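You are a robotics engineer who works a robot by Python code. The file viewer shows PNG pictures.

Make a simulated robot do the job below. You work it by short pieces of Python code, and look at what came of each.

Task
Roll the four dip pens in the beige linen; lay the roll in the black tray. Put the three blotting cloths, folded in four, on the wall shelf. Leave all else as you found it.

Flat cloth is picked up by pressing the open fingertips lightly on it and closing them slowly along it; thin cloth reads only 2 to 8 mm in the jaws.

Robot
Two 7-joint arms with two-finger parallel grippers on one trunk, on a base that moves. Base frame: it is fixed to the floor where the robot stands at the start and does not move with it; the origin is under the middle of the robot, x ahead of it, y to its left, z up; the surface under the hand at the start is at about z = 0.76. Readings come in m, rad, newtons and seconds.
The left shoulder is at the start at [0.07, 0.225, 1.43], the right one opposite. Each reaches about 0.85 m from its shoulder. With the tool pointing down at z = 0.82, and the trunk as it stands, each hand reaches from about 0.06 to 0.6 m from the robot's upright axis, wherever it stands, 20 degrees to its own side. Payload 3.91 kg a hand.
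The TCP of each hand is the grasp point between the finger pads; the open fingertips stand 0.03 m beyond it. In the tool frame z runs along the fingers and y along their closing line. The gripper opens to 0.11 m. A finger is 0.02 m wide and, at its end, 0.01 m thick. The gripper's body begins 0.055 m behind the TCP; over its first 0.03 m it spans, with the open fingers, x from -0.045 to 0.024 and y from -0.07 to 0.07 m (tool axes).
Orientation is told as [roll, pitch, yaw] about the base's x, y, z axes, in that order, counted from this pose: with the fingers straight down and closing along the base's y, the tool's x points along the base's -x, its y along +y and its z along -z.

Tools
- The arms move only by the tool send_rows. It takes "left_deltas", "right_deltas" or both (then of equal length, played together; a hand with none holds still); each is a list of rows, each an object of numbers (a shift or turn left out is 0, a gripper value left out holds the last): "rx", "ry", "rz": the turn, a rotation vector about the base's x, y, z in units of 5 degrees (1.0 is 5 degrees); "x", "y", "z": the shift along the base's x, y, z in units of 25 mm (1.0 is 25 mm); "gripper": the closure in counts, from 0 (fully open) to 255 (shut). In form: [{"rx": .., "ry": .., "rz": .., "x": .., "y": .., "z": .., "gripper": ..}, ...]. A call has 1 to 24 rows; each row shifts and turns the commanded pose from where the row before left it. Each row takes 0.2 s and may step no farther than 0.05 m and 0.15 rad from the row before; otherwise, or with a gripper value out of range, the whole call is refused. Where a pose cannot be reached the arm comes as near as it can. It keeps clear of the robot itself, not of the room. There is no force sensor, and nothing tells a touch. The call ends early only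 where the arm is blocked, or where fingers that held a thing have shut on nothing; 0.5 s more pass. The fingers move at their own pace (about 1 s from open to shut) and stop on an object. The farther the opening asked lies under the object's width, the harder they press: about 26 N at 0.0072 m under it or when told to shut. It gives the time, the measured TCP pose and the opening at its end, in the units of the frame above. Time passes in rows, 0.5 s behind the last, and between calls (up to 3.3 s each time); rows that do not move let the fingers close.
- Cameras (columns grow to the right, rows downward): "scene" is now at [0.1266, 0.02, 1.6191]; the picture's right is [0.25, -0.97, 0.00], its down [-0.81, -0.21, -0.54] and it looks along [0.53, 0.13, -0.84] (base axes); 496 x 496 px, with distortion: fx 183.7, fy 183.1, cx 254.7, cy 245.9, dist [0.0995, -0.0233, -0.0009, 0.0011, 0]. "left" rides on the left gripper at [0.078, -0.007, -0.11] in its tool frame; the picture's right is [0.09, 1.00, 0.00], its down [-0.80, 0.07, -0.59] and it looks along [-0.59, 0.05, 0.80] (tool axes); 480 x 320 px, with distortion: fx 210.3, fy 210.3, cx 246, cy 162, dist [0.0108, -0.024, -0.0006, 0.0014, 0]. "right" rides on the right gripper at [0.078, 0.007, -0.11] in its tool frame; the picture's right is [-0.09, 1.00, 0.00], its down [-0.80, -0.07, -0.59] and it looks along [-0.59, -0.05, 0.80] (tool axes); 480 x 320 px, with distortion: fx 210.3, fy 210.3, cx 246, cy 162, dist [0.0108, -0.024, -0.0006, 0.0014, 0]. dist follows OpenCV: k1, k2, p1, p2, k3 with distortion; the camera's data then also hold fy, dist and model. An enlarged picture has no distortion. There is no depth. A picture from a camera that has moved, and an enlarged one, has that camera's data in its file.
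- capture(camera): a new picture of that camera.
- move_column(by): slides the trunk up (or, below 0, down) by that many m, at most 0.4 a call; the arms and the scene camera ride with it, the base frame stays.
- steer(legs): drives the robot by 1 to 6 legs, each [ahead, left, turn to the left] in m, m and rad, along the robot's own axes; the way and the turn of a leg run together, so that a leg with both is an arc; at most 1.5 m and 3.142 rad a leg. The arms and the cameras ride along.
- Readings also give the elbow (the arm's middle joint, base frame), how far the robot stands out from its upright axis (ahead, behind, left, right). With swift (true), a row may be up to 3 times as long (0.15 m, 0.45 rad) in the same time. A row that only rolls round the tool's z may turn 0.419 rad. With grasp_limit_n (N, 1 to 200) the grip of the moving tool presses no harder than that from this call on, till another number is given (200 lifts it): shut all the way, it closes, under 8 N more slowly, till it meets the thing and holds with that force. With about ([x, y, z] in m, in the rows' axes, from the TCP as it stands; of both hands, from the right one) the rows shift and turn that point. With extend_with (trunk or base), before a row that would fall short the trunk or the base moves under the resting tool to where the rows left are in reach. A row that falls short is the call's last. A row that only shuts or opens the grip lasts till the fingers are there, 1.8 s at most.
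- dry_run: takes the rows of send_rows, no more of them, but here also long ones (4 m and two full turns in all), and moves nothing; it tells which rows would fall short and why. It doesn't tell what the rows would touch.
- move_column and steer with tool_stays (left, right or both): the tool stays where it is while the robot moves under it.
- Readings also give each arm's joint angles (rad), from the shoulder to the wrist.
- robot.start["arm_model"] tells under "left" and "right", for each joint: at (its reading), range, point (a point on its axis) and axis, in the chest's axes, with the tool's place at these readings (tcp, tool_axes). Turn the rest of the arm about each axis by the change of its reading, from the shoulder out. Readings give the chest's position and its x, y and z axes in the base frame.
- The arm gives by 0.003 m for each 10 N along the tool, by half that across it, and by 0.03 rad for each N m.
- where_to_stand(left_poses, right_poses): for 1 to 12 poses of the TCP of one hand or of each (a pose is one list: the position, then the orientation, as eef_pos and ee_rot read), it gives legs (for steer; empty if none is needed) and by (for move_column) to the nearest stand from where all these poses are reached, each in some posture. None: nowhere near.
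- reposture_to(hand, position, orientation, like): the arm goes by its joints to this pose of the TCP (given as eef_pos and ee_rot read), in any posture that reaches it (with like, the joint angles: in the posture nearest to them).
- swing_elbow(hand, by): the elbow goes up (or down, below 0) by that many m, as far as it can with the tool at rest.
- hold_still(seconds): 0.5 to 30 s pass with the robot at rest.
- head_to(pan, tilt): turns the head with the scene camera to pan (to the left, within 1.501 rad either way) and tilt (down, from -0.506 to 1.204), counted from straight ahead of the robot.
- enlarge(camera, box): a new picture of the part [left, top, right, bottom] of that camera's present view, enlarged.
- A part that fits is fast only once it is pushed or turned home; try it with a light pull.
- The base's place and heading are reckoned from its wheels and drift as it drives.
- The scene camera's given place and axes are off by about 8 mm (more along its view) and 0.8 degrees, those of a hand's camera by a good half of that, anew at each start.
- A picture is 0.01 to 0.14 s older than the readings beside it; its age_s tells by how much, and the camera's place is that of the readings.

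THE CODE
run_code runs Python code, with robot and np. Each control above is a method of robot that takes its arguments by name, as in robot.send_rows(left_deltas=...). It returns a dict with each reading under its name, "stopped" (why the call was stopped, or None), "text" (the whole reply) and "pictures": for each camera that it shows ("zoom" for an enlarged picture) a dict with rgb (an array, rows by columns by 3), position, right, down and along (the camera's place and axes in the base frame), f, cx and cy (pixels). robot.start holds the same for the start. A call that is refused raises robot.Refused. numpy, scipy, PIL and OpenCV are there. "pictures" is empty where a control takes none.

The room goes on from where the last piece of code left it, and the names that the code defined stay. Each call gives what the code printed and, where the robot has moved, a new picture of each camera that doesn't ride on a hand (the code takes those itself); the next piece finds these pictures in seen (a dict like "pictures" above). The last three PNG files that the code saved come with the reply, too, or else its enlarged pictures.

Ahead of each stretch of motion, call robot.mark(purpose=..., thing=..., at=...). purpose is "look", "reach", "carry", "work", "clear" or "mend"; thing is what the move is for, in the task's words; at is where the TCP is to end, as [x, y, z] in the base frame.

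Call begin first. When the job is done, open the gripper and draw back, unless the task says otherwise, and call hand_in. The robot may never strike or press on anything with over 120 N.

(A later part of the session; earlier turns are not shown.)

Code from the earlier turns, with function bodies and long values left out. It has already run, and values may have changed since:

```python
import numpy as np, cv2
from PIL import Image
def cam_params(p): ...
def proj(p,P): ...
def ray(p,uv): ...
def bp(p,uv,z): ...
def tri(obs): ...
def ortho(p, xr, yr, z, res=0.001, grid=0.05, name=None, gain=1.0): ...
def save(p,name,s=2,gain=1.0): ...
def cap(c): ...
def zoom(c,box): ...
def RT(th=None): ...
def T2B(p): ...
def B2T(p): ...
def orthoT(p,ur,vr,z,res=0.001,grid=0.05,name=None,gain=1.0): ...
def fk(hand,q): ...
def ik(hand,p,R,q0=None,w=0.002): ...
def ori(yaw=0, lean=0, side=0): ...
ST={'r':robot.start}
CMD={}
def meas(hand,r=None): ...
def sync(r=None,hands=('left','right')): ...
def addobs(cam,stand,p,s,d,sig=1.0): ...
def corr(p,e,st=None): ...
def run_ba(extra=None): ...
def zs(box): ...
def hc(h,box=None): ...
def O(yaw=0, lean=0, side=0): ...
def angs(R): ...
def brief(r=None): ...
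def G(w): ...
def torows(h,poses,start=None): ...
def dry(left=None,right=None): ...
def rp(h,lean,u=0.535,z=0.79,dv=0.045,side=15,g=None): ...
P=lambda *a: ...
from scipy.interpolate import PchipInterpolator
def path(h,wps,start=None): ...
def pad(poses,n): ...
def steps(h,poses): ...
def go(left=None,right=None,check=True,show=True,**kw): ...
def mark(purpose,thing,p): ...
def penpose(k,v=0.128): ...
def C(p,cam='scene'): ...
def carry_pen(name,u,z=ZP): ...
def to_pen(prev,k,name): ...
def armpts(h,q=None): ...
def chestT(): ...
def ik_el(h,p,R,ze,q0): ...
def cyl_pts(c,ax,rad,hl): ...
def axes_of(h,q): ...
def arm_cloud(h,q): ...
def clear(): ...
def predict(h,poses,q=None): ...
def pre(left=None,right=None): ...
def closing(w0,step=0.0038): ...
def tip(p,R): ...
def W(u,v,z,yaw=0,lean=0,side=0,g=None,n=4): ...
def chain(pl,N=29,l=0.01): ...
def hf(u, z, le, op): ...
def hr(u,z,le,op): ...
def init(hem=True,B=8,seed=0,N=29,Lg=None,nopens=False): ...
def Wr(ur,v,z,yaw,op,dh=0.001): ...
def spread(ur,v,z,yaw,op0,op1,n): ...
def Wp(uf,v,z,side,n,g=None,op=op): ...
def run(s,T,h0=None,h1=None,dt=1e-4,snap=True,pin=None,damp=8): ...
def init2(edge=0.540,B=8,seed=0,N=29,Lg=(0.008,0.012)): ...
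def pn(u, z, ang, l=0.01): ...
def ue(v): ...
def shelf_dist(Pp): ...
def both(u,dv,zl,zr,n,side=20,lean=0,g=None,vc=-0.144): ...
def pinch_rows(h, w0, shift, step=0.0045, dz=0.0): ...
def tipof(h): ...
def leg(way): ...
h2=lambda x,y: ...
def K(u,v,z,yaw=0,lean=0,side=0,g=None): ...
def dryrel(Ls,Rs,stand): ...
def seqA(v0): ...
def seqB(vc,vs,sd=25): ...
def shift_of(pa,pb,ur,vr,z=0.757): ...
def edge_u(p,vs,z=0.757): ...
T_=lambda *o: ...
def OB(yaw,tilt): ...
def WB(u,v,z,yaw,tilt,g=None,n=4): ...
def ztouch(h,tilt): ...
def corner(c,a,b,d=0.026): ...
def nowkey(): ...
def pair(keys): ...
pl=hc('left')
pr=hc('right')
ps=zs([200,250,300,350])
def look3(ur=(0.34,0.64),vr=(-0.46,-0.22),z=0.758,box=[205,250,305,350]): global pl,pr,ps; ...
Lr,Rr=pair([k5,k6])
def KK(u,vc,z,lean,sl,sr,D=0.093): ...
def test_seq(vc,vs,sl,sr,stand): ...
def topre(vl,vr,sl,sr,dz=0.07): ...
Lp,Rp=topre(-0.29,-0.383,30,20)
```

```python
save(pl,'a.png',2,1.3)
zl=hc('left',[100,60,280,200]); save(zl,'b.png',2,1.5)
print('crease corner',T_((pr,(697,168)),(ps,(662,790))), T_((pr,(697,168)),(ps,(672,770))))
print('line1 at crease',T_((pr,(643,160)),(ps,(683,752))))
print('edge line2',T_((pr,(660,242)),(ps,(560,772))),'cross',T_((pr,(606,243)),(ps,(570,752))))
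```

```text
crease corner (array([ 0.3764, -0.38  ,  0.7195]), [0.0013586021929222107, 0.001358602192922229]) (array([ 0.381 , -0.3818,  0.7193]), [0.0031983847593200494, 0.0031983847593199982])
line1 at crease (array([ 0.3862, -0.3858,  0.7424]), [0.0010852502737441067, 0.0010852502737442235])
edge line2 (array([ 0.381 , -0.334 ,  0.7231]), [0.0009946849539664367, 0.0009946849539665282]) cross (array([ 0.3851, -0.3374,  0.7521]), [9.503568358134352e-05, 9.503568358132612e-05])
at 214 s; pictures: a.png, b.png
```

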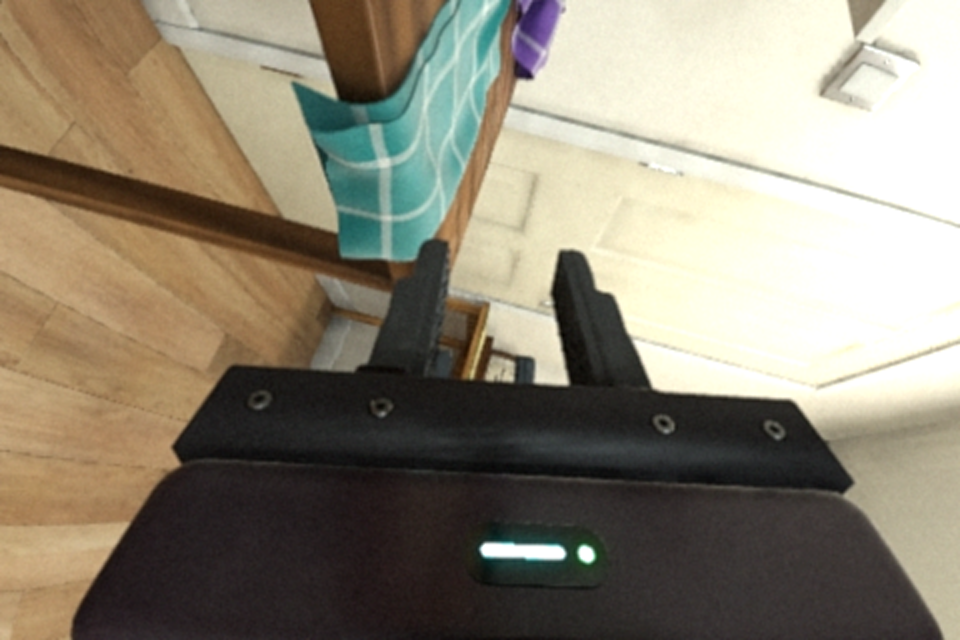

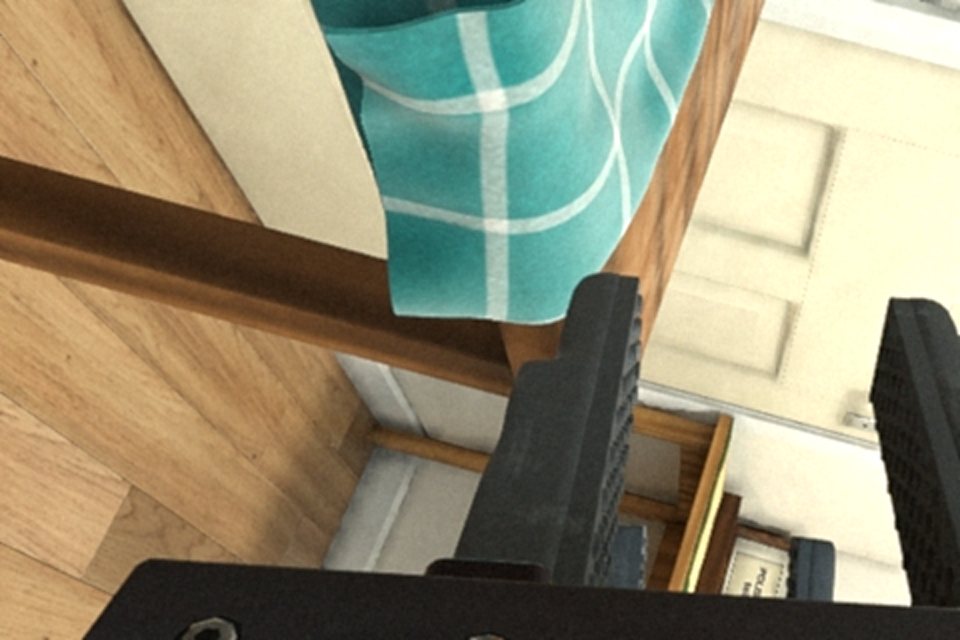

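```python
mark('reach','teal blotting cloth',CMD['left'][0]-[0,0,0.085])
pl0,pr0,ps0=pl,pr,ps
r=robot.move_column(by=-0.085); sync(r); brief()
pl=hc('left'); pr=hc('right'); ps=zs([235,315,295,350]); save(pl,'a.png',2,1.3); save(pr,'b.png',2,1.1); save(ps,'c.png',2,1.2)
```

```text
left p [ 0.3164 -0.2663  0.7447] ori [-89.7  78.  -29.9] open 0.0398 err [0. 0. 0.] q [ 0.    0.24 -2.02  0.87  1.46  0.02 -0.56]
right p [ 0.3157 -0.4014  0.7436] ori [90.  78.1 20.1] open 0.0403 err [0. 0. 0.] q [-0.31  0.44 -1.38  1.07  1.26  0.43 -0.69]
t 215.4 stopped None chest [ 0.1175 -0.2803  1.3256]
at 215 s; pictures: scene, a.png, b.png, c.png
```

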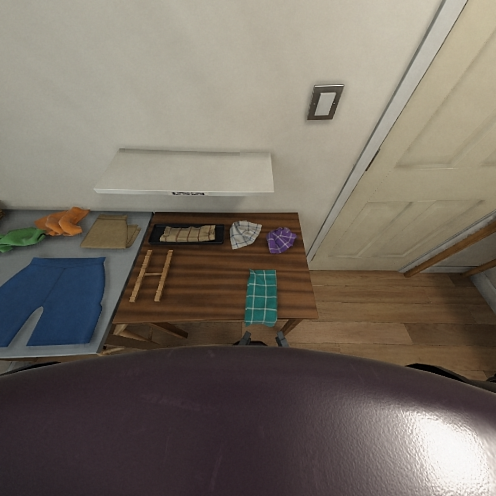

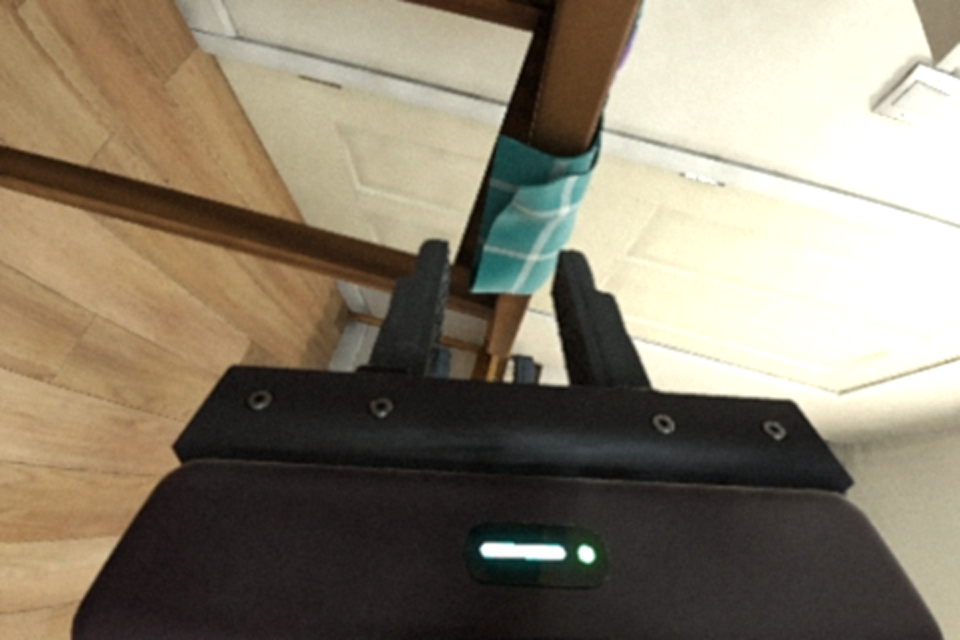

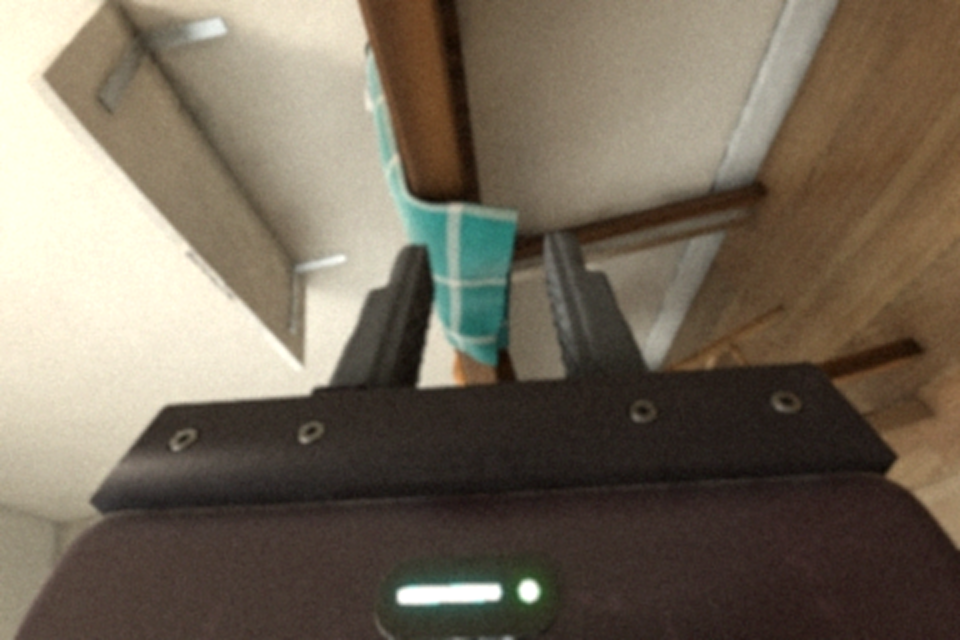

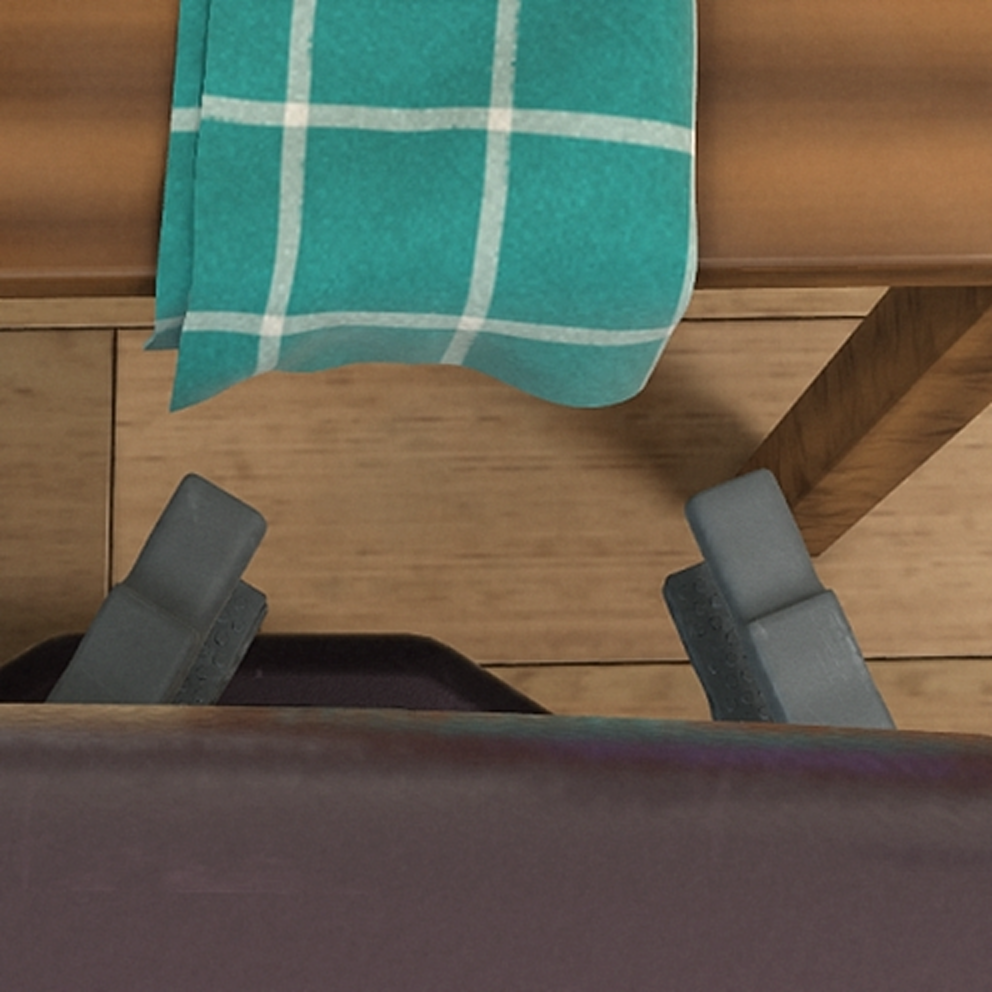

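```python
print('lower corner',T_((pl,(498,136)),(pl0,(293,83)),(ps,(146,349))))
print('upper corner',T_((pl,(520,186)),(pl0,(310,132)),(ps,(171,411)),(pr,(496,366))))
print('upper line1 end',T_((pl,(512,199)),(ps,(265,371))))
print('crease corner',T_((pr,(517,211)),(pr0,(697,168)),(ps,(643,388))))
print('crease outer',T_((pl,(472,292)),(ps,(600,407))))
print('line2 end',T_((pl,(487,248)),(pr,(506,284)),(ps,(452,363))))
# slab face: rays from left/right cameras, at u=face
def at_u(p,uv,u):
    o,d=ray(p,h2(*uv)); d=d[0]; return (o+d*(u-o[0])/d[0]).round(4)
print('slab bottom',at_u(pl,(540,90),0.392),at_u(pr,(452,100),0.396),' top',at_u(pl,(612,85),0.393))
print('edge (scene)',bp(ps,[h2(100,268),h2(800,266)],0.756).round(4),bp(ps,[h2(100,297),h2(800,287)],0.729).round(4))
zl=hc('left',[215,50,315,160]); save(zl,'a.png',2,1.5); zr=hc('right',[180,85,290,195]); save(zr,'b.png',2,1.2)
```

```text
lower corner (array([ 0.385 , -0.2605,  0.726 ]), [0.001012850170604979, 0.0015621801786268354, 0.0013982716649641432])
upper corner (array([ 0.3691, -0.2666,  0.738 ]), [0.0009336663534388573, 0.0015903154804225994, 0.001422833736882157, 0.0014257301828863392])
upper line1 end (array([ 0.379 , -0.2879,  0.7348]), [0.0019946256585953834, 0.0019946256585953426])
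crease corner (array([ 0.3782, -0.3794,  0.7174]), [0.000920667759087677, 0.0012483769456564868, 0.0013024832459962033])
crease outer (array([ 0.3728, -0.3676,  0.722 ]), [0.0008772863716265347, 0.0008772863716265636])
line2 end (array([ 0.3811, -0.3316,  0.7252]), [0.0020303832381717802, 0.0019875936267439403, 0.0015176075646665863])
slab bottom [ 0.392  -0.2427  0.7367] [ 0.396  -0.4231  0.7353]  top [ 0.393  -0.2355  0.7596]
edge (scene) [[ 0.3957 -0.2511  0.756 ]
 [ 0.3969 -0.4121  0.756 ]] [[ 0.3946 -0.2499  0.729 ]
 [ 0.3976 -0.4161  0.729 ]]
at 215 s; pictures: a.png, b.png
```

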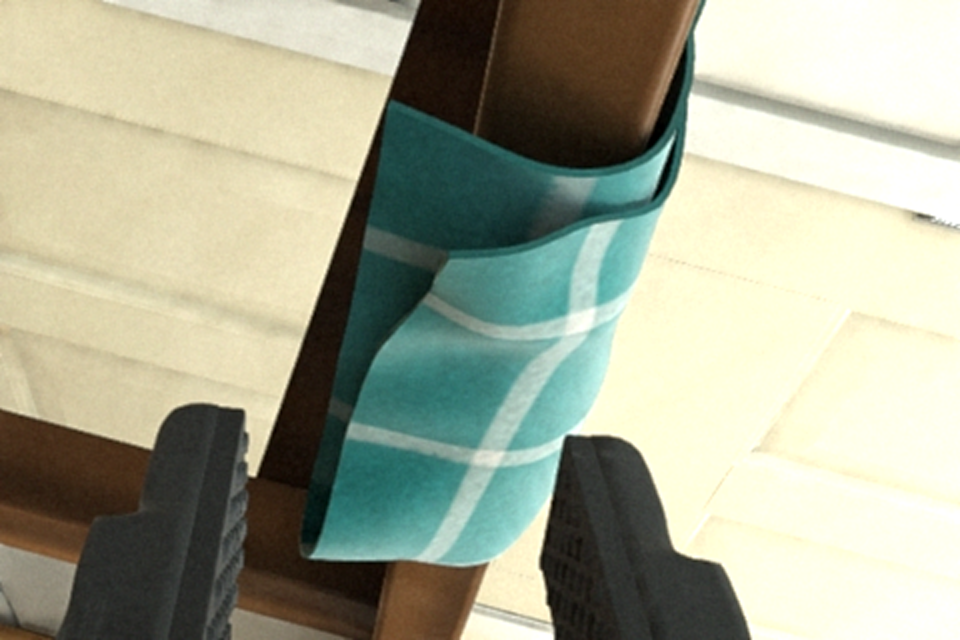

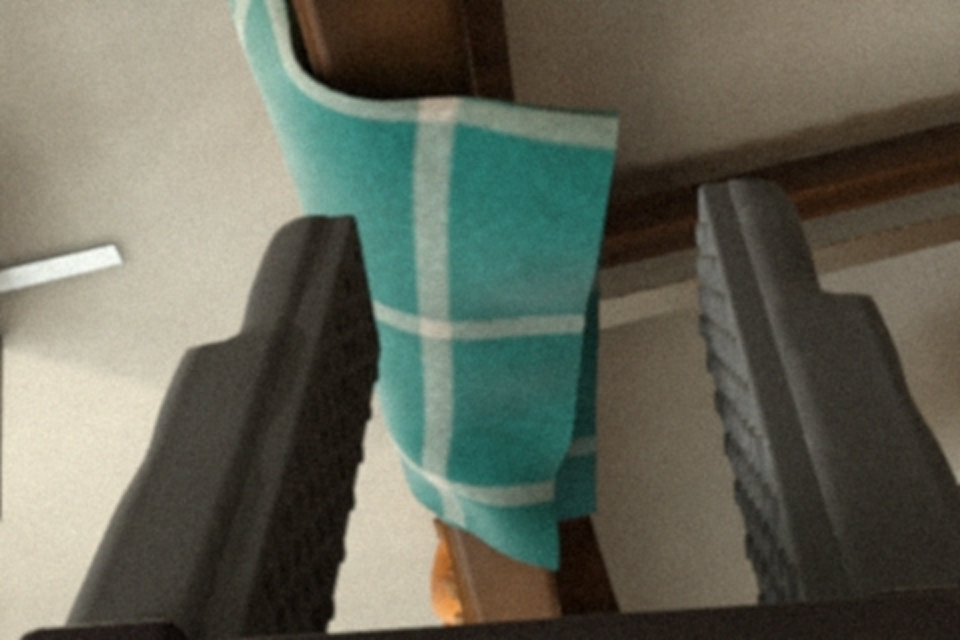

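```python
def scoop(vl,vr,sl,sr,lowL,lowR,wL,wR,lean=78):
    c_,s_=np.cos(np.radians(lean)),np.sin(np.radians(lean))
    out=[]
    for h,v,yw,sd,low,w in (('left',vl,-90,-sl,lowL,wL),('right',vr,90,sr,lowR,wR)):
        cen=lambda a,w:(a[0]+w/2*c_,v,a[1]+w/2*s_)
        p0=cen(low[0],w)
        wp=[W(0.350,v,p0[2],yw,lean,sd,G(w),3),W(*p0,yw,lean,sd,None,3),W(*cen(low[1],w),yw,lean,sd,None,2),W(*cen(low[2],w),yw,lean,sd,None,3),
            W(*cen(low[3],0.026),yw,lean,sd,[G(w*0.75),G(w*0.55),G(0.026),None],4)]
        out.append(path(h,wp))
    return out
Lp,Rp=scoop(-0.277,-0.371,30,20,[(0.400,0.713),(0.398,0.725),(0.380,0.732),(0.374,0.748)],[(0.392,0.704),(0.390,0.716),(0.374,0.729),(0.370,0.747)],0.068,0.076)
print(steps('left',Lp),steps('right',Rp)); pre(Lp,Rp)
mark('reach','teal blotting cloth',Lp[-1][0])
go(Lp,Rp)
zl=hc('left',[195,50,325,160]); save(zl,'a.png',2,1.5); zr=hc('right',[180,60,310,180]); save(zr,'b.png',2,1.2); ps=zs([235,305,295,350]); save(ps,'c.png',2,1.2)
```

```text
(np.float64(0.026417830726271185), np.float64(0.0023280406601163413)) (np.float64(0.023147215096041396), np.float64(0.0012584491436102186))
left min shelf 0.454 maxerr 0.0 qend [ 0.1   0.34 -2.01  1.09  1.39 -0.   -0.65] min j6 -0.02
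right min shelf 0.532 maxerr 0.0 qend [-0.25  0.49 -1.42  1.24  1.21  0.33 -0.8 ] min j6 0.31
every row is in reach
left p [ 0.3512 -0.2623  0.7657] ori [-90.3  77.8 -29.8] open 0.0255 err [-0.1 -0.3 -0.4] q [-0.05  0.39 -1.71  1.16  1.23  0.21 -0.77]
right p [ 0.3448 -0.3806  0.7657] ori [90.  77.9 20.1] open 0.026 err [-0.4  0.7  0.1] q [-0.29  0.49 -1.36  1.25  1.17  0.37 -0.83]
t 218.9 stopped None chest [ 0.1177 -0.28    1.3257]
at 219 s; pictures: scene, a.png, b.png, c.png
```

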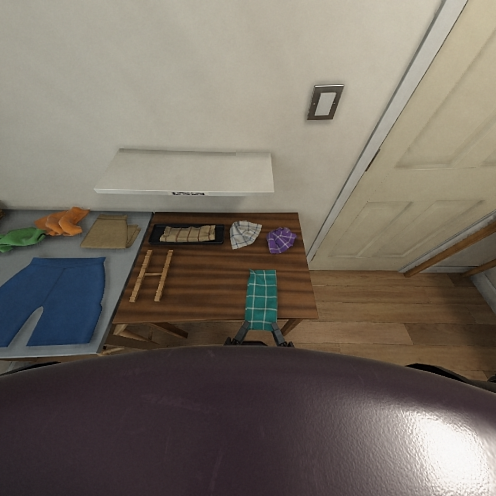

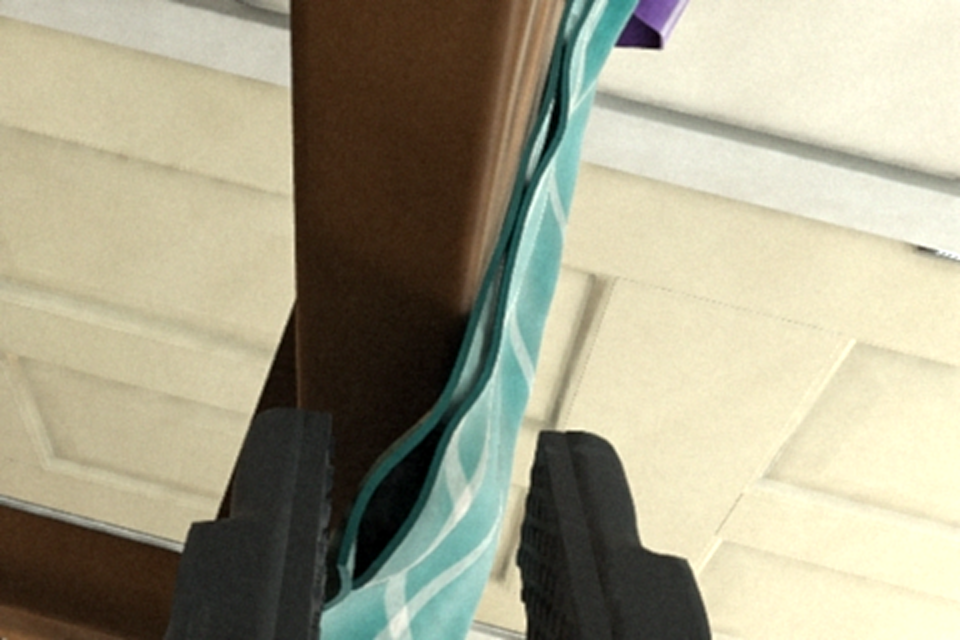

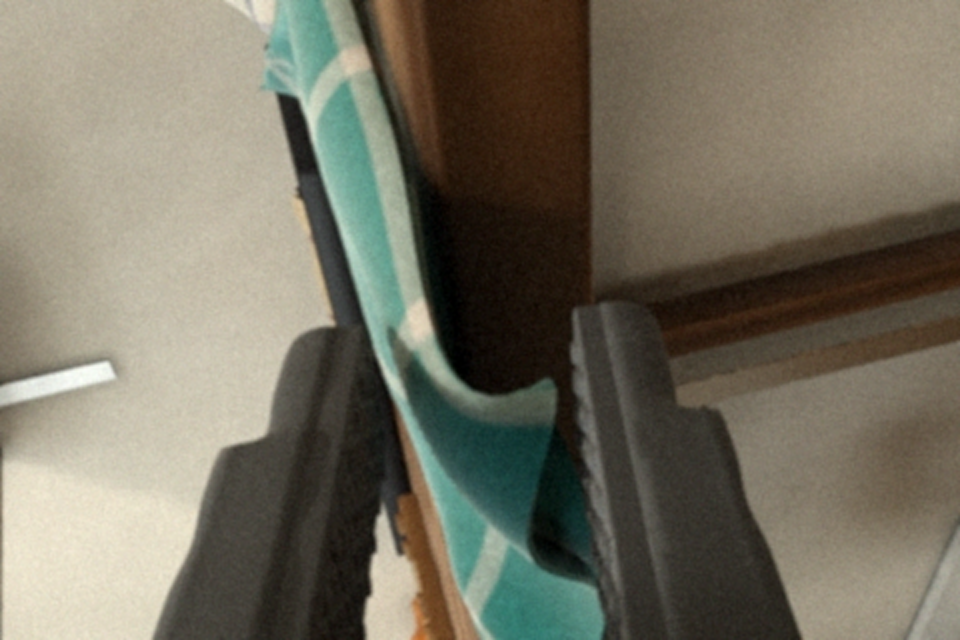

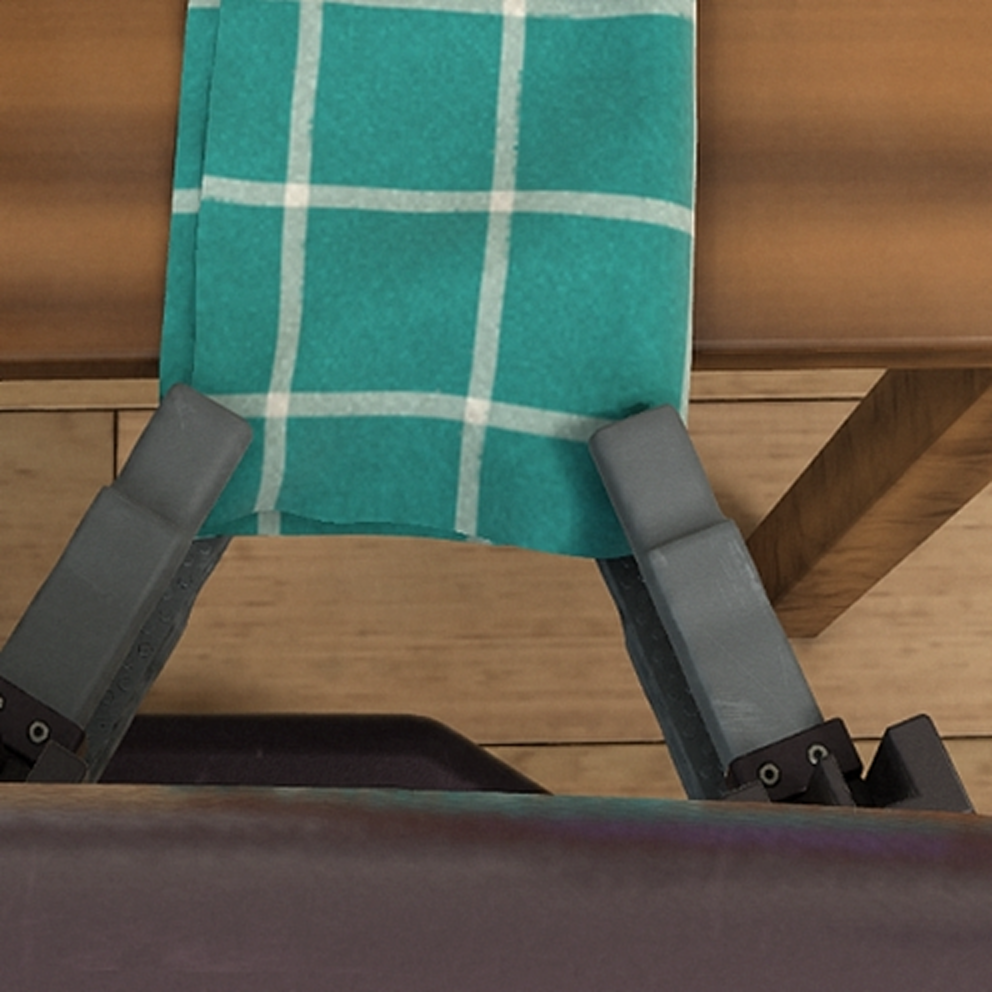

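```python
Lp=path('left',[W(0.377,-0.277,0.759,-90,78,-30,[G(0.016),255,None],3)])
Rp=path('right',[W(0.371,-0.372,0.760,90,78,20,[G(0.016),255,None],3)])
go(Lp,Rp)
zl=hc('left',[195,50,325,160]); save(zl,'a.png',2,1.5); zr=hc('right',[180,60,310,180]); save(zr,'b.png',2,1.2); ps=zs([235,305,295,350]); save(ps,'c.png',2,1.2)
def flat(keys,sl,sr,D,du=0.0):
    # keys: (u,vc,z,lean,n)
    ts=np.r_[0,np.cumsum([k[-1] for k in keys[1:]])]; A_=np.array([k[:-1] for k in keys],float)
    f=PchipInterpolator(np.r_[-1,ts,ts[-1]+1],np.r_[A_[:1],A_,A_[-1:]])
    Ls=[];Rs=[]
    for t in range(1,ts[-1]+1):
        u,vc,z,l=f(t); ax=np.array([np.sin(np.radians(l)),0,-np.cos(np.radians(l))])*du/2
        Ls.append(K(*(P(u,vc+D/2,z)+ax),-90,l,-sl)); Rs.append(K(*(P(u,vc-D/2,z)-ax),90,l,sr))
    return Ls,Rs
f0=(0.374,-0.3245,0.7595,78,0)
for u1,l1 in [(0.58,50),(0.60,40),(0.60,60)]:
  La,Ra=flat([f0,(0.44,-0.318,0.86,65,3),(u1,-0.29,0.97,l1,4)],30,20,0.095,0.004)
  Lb,Rb=flat([(u1,-0.29,1.08,l1,0),(0.67,-0.265,1.30,l1,6),(0.80,-0.265,1.27,50,3),(0.88,-0.265,1.20,50,3),(0.765,-0.265,1.10,65,4)],30,20,0.095,0.004)
  dn=lambda ps_:[(p-[0,0,0.11],R,g) for p,R,g in ps_]
  print(u1,l1,dry(La+dn(Lb),Ra+dn(Rb))[:500])
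```

```text
left p [ 0.3512 -0.2622  0.7641] ori [-90.4  77.7 -29.8] open 0.0026 err [-0.4 -0.2 -0.3] q [-0.05  0.39 -1.71  1.15  1.23  0.21 -0.77]
right p [ 0.3429 -0.3815  0.7662] ori [89.9 77.8 20.1] open 0.0073 err [-0.5  0.7  0.3] q [-0.29  0.5  -1.36  1.25  1.17  0.37 -0.82]
t 220.8 stopped None chest [ 0.1176 -0.2801  1.3257]
0.58 50 every row is in reach
0.6 40 every row is in reach
0.6 60 every row is in reach
at 221 s; pictures: scene, a.png, b.png, c.png
```

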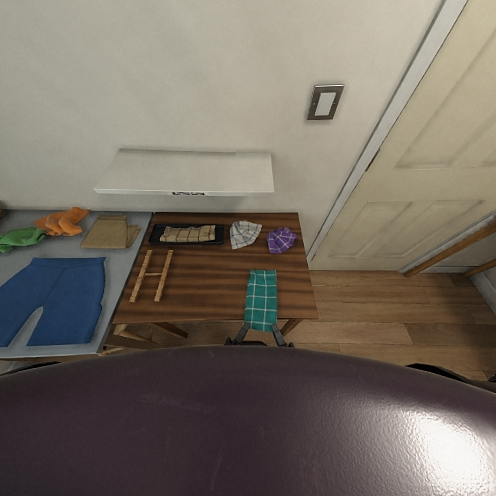

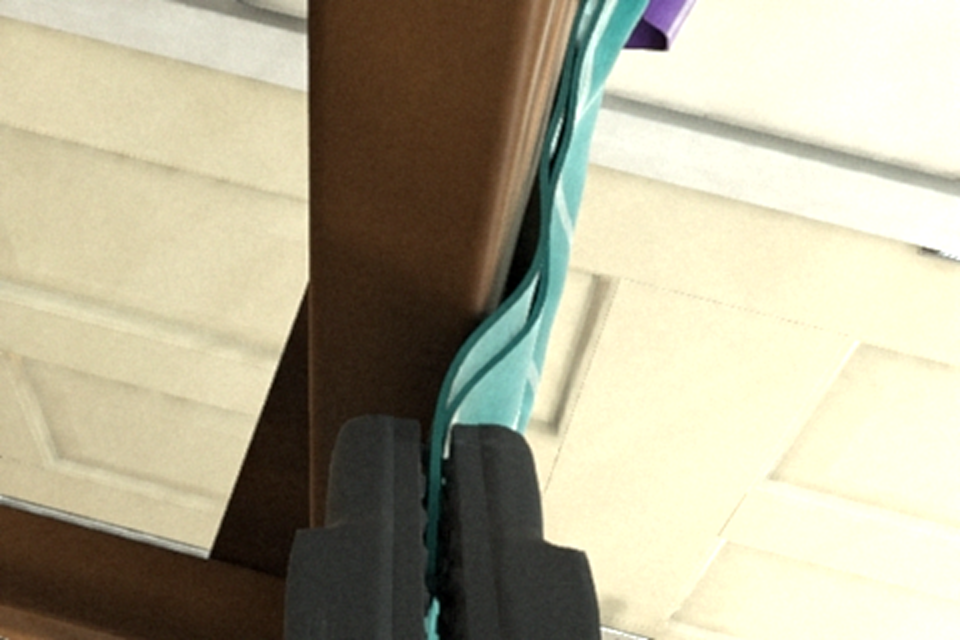

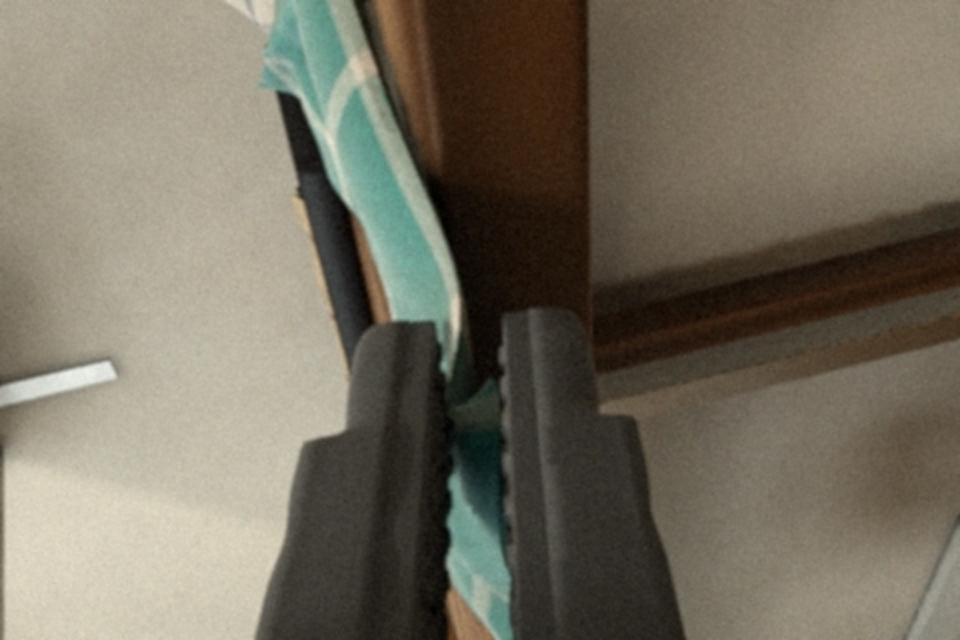

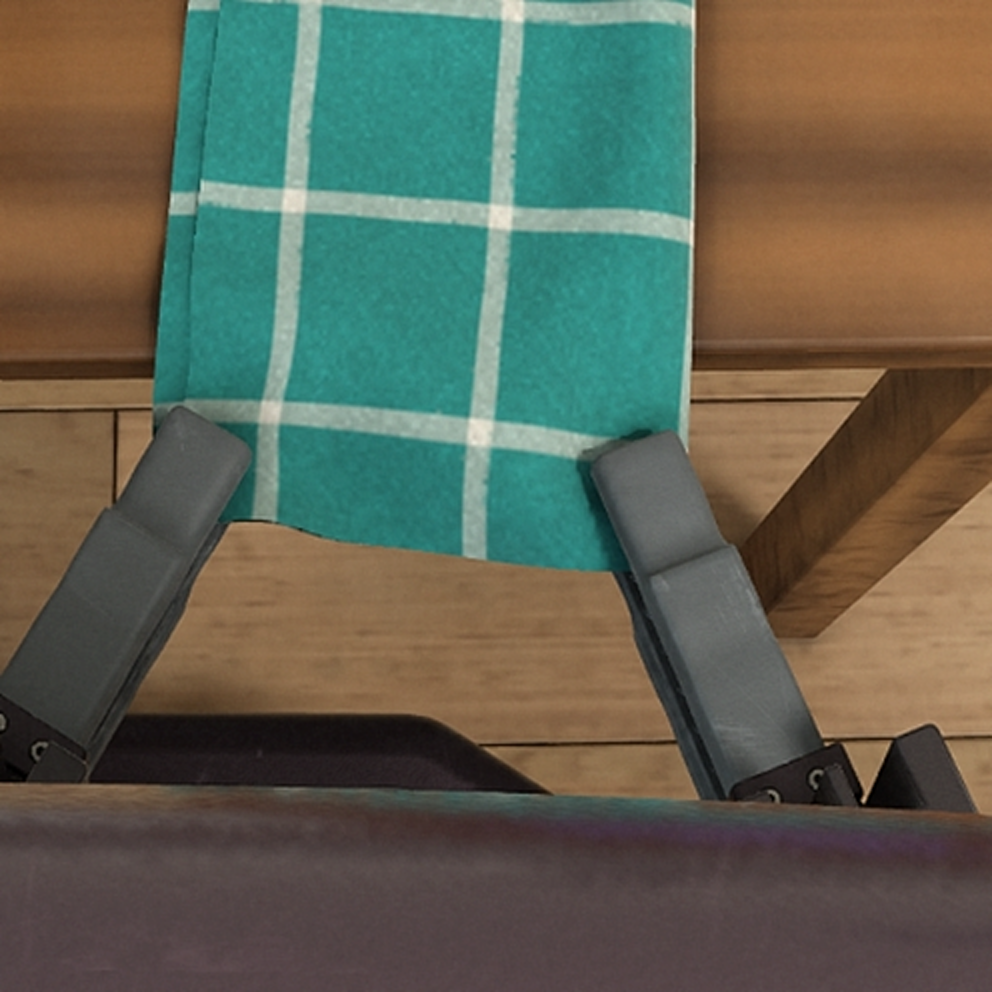

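```python
def flat(keys,sl,sr,D):
    # keys: (u,vc,z,lean,du,n)
    ts=np.r_[0,np.cumsum([k[-1] for k in keys[1:]])]; A_=np.array([k[:-1] for k in keys],float)
    f=PchipInterpolator(np.r_[-1,ts,ts[-1]+1],np.r_[A_[:1],A_,A_[-1:]])
    Ls=[];Rs=[]
    for t in range(1,ts[-1]+1):
        u,vc,z,l,du=f(t); ax=np.array([np.sin(np.radians(l)),0,-np.cos(np.radians(l))])*du/2
        Ls.append(K(*(P(u,vc+D/2,z)+ax),-90,l,-sl)); Rs.append(K(*(P(u,vc-D/2,z)-ax),90,l,sr))
    return Ls,Rs
f0=(0.374,-0.3245,0.7595,78,0.006,0)
f1=(0.59,-0.29,0.975,45,-0.004,6)
La,Ra=flat([f0,(0.385,-0.324,0.795,75,0.004,2),(0.45,-0.318,0.87,62,0,3),f1],30,20,0.095)
print(steps('left',La),steps('right',Ra)); pre(La,Ra)
mark('carry','teal blotting cloth',La[-1][0])
go(La,Ra)
r=robot.move_column(by=0.11); sync(r); brief()
pl=hc('left'); pr=hc('right'); ps=zs([205,200,305,320]); save(pl,'a.png',2,1.3); save(pr,'b.png',2,1.1); save(ps,'c.png',2,1.2)
```

```text
(np.float64(0.04030694247410456), np.float64(0.08726668977182724)) (np.float64(0.04063521649083814), np.float64(0.08726668977182725))
left min shelf 0.202 maxerr 0.0 qend [ 0.66  1.   -1.28  2.16 -0.23 -0.63  0.06] min j6 -0.65
right min shelf 0.216 maxerr 0.0 qend [ 0.23  0.8  -0.81  2.18 -0.34 -0.9  -0.2 ] min j6 -0.9
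every row is in reach
left p [ 0.5696 -0.229   0.9946] ori [-90.   45.2 -29.8] open 0.0026 err [-0.6 -1.5 -0.2] q [ 0.68  1.   -1.31  2.17 -0.2  -0.64  0.05]
right p [ 0.5703 -0.3471  0.9937] ori [89.9 44.8 20. ] open 0.0078 err [-1.2  0.7  0.2] q [ 0.25  0.82 -0.84  2.19 -0.32 -0.9  -0.18]
t 224.2 stopped None chest [ 0.1206 -0.2796  1.3266]
left p [ 0.5701 -0.2289  1.1031] ori [-90.   45.1 -29.8] open 0.0026 err [0. 0. 0.] q [ 0.68  1.   -1.32  2.17 -0.2  -0.64  0.06]
right p [ 0.5703 -0.3465  1.1032] ori [89.9 44.8 20.1] open 0.0078 err [0. 0. 0.] q [ 0.26  0.83 -0.86  2.19 -0.32 -0.9  -0.17]
t 226.1 stopped None chest [ 0.1212 -0.2795  1.4352]
at 226 s; pictures: scene, a.png, b.png, c.png
```

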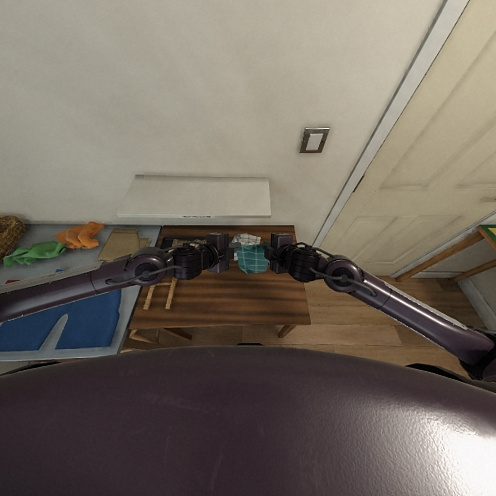

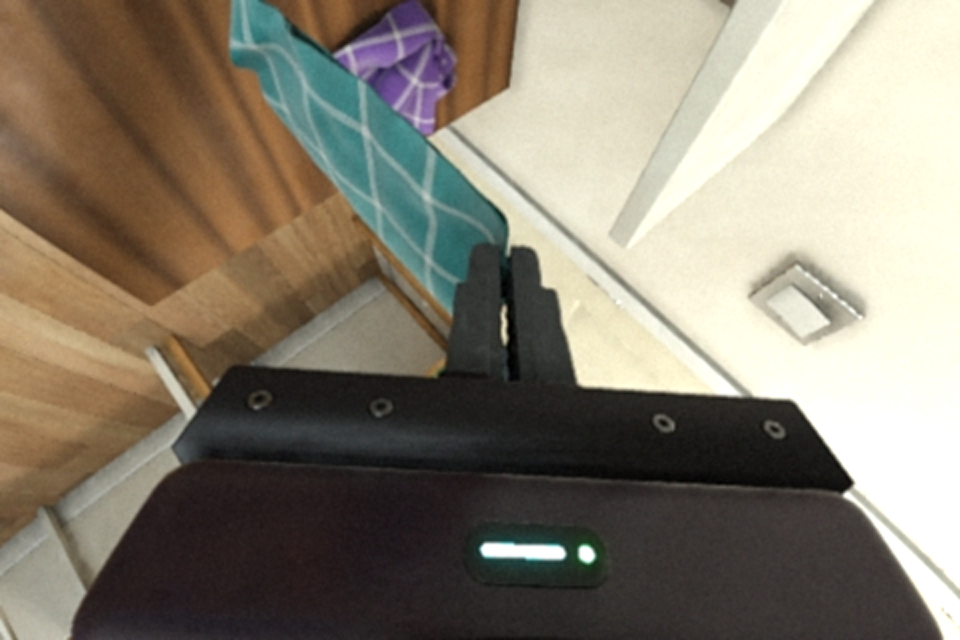

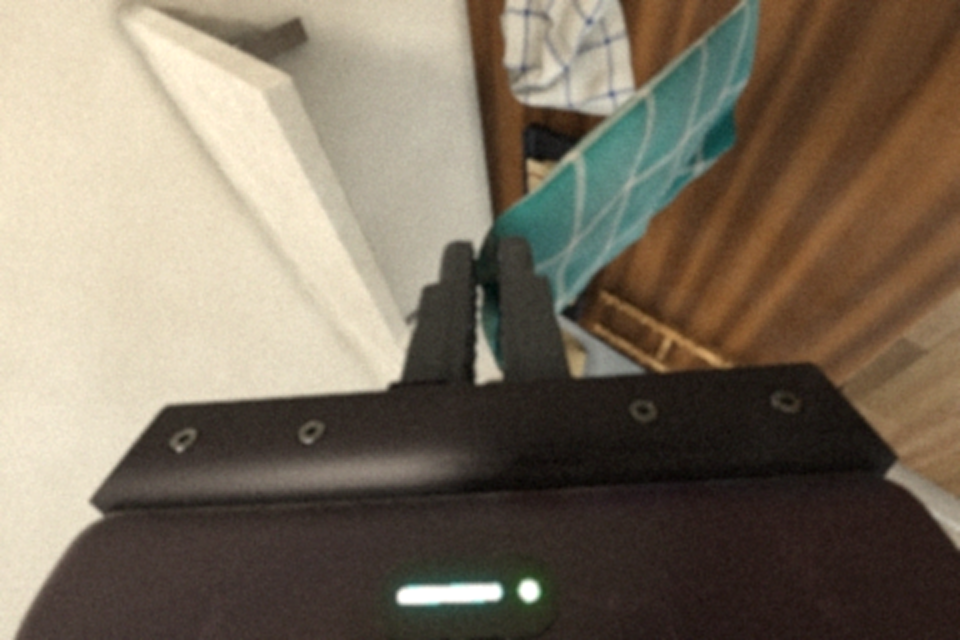

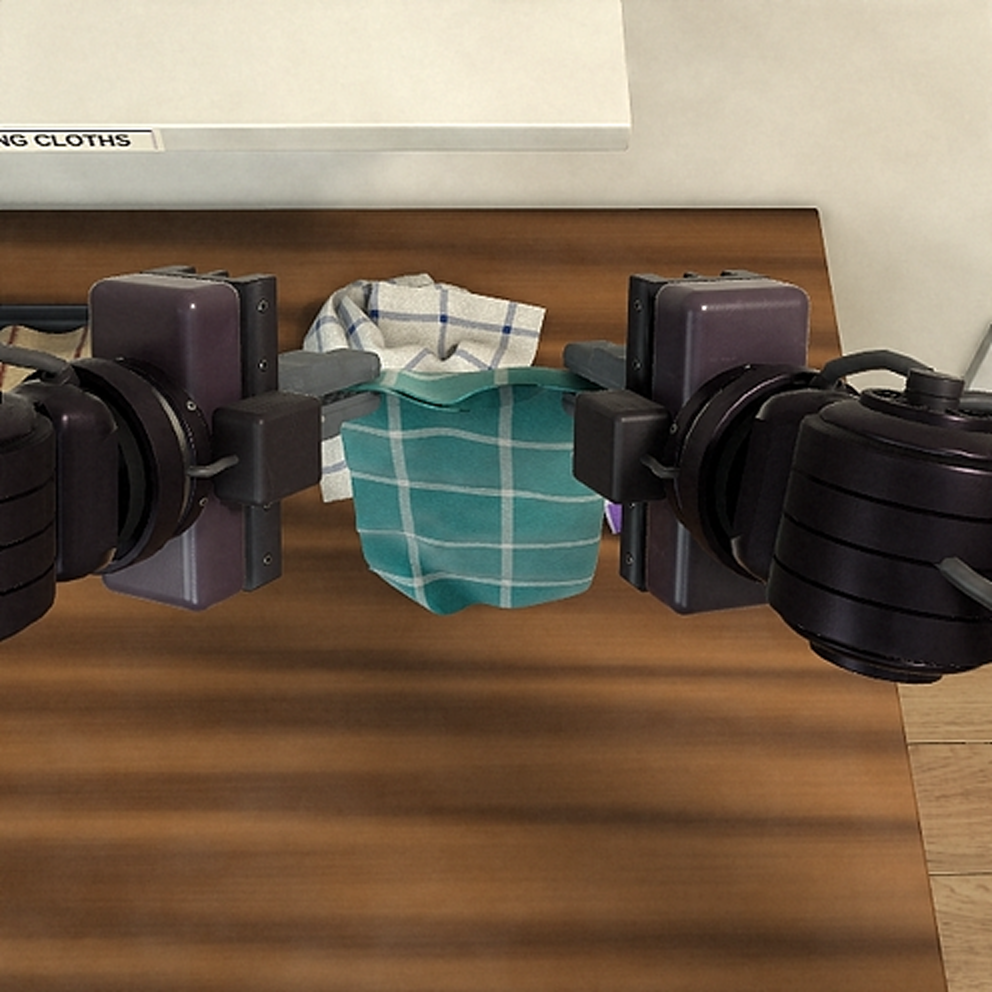

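```python
print('top',T_((pl,(628,248)),(pr,(266,89)),(ps,(631,125))))
print('bot',T_((pl,(611,235)),(pr,(291,77)),(ps,(628,149))))
print('strip end line',T_((pl,(238,45)),(ps,(503,607))), T_((pl,(232,62)),(ps,(590,590))))
sh=zs([110,165,290,230]); save(sh,'a.png',2,1.0)
```

```text
top (array([ 0.7251, -0.36  ,  1.0859]), [0.0037179777616988528, 0.0023189006318805553, 0.0018318279679116044])
bot (array([ 0.724 , -0.3599,  1.0714]), [0.002754166803117911, 0.0007150919435704189, 0.0022313967823979625])
strip end line (array([ 0.6036, -0.3078,  0.8123]), [0.0029819434478085233, 0.0029819434478084894]) (array([ 0.6184, -0.3546,  0.7691]), [0.01867688504880942, 0.018676885048809322])
at 227 s; pictures: a.png
```

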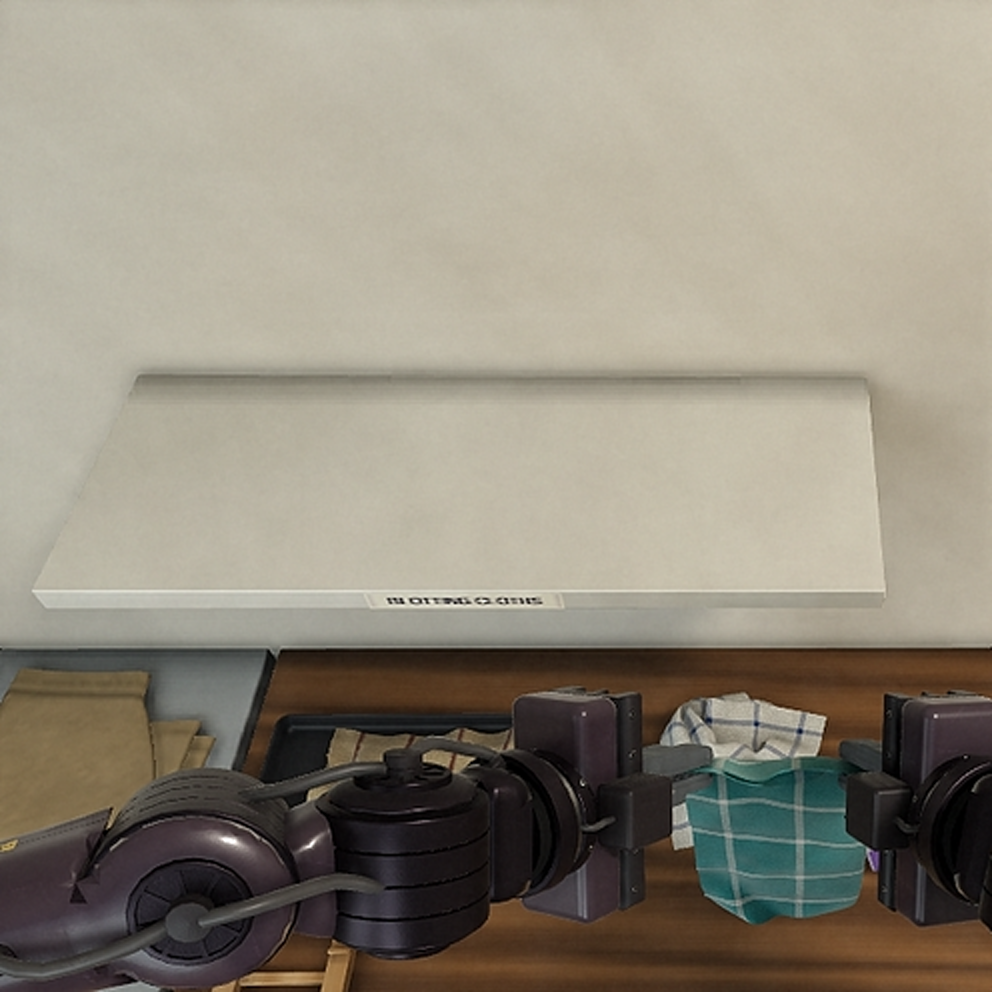

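```python
a=tipof('left');b=tipof('right'); print(a,b)
f2=((a[0]+b[0])/2,(a[1]+b[1])/2,(a[2]+b[2])/2,45,-0.004,0)
vs=-0.262
f3=(0.885,vs,1.198,45,-0.004,3)
Lb,Rb=flat([f2,(0.655,-0.27,1.245,45,-0.004,5),(0.715,vs,1.282,45,-0.004,3),(0.795,vs,1.280,45,-0.004,4),(0.845,vs,1.25,45,-0.004,3),f3],30,20,0.095)
print(steps('left',Lb),steps('right',Rb)); pre(Lb,Rb)
mark('carry','teal blotting cloth',Lb[-1][0])
go(Lb,Rb)
def looks(vs,z=1.088):
    global pl,pr,ps
    pl=hc('left'); pr=hc('right'); c=proj(C(cap('scene')),np.array([[0.82,vs,1.10]]))[0]
    ps=zs([int(c[0]-42),int(c[1]-42),int(c[0]+42),int(c[1]+42)])
    save(pl,'a.png',2,1.0); save(pr,'b.png',2,1.0)
    o=ortho(ps,(0.70,0.948),(vs-0.11,vs+0.11),z,0.00025,0.02,None,1.0)
    Image.fromarray(np.hstack([cv2.resize(ps['rgb'],(992,992),interpolation=cv2.INTER_CUBIC),o])).save('c.png')
looks(vs)
```

```text
[ 0.5885 -0.2438  1.0847] [ 0.5901 -0.3362  1.0832]
(np.float64(0.0465328842139993), np.float64(0.00411679561529552)) (np.float64(0.0465328842139993), np.float64(0.005759902078721069))
left min shelf 0.183 maxerr 0.0 qend [ 1.26  0.5  -1.17  1.11 -0.75 -0.13  0.12] min j6 -0.64
right min shelf 0.194 maxerr 0.0 qend [ 1.15  0.3  -0.93  1.07 -0.81 -0.54 -0.01] min j6 -0.98
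every row is in reach
left p [ 0.8659 -0.1991  1.2183] ori [-90.4  45.  -30.1] open 0.0026 err [0.7 0.4 0.5] q [ 1.23  0.5  -1.12  1.12 -0.77 -0.15  0.08]
right p [ 0.8663 -0.3203  1.2171] ori [90.2 45.1 19.6] open 0.0078 err [-0.2 -0.5  0.6] q [ 1.2   0.34 -1.03  1.1  -0.8  -0.5   0.07]
t 231.5 stopped None chest [ 0.1244 -0.2794  1.4366]
at 232 s; pictures: scene, a.png, b.png, c.png
```

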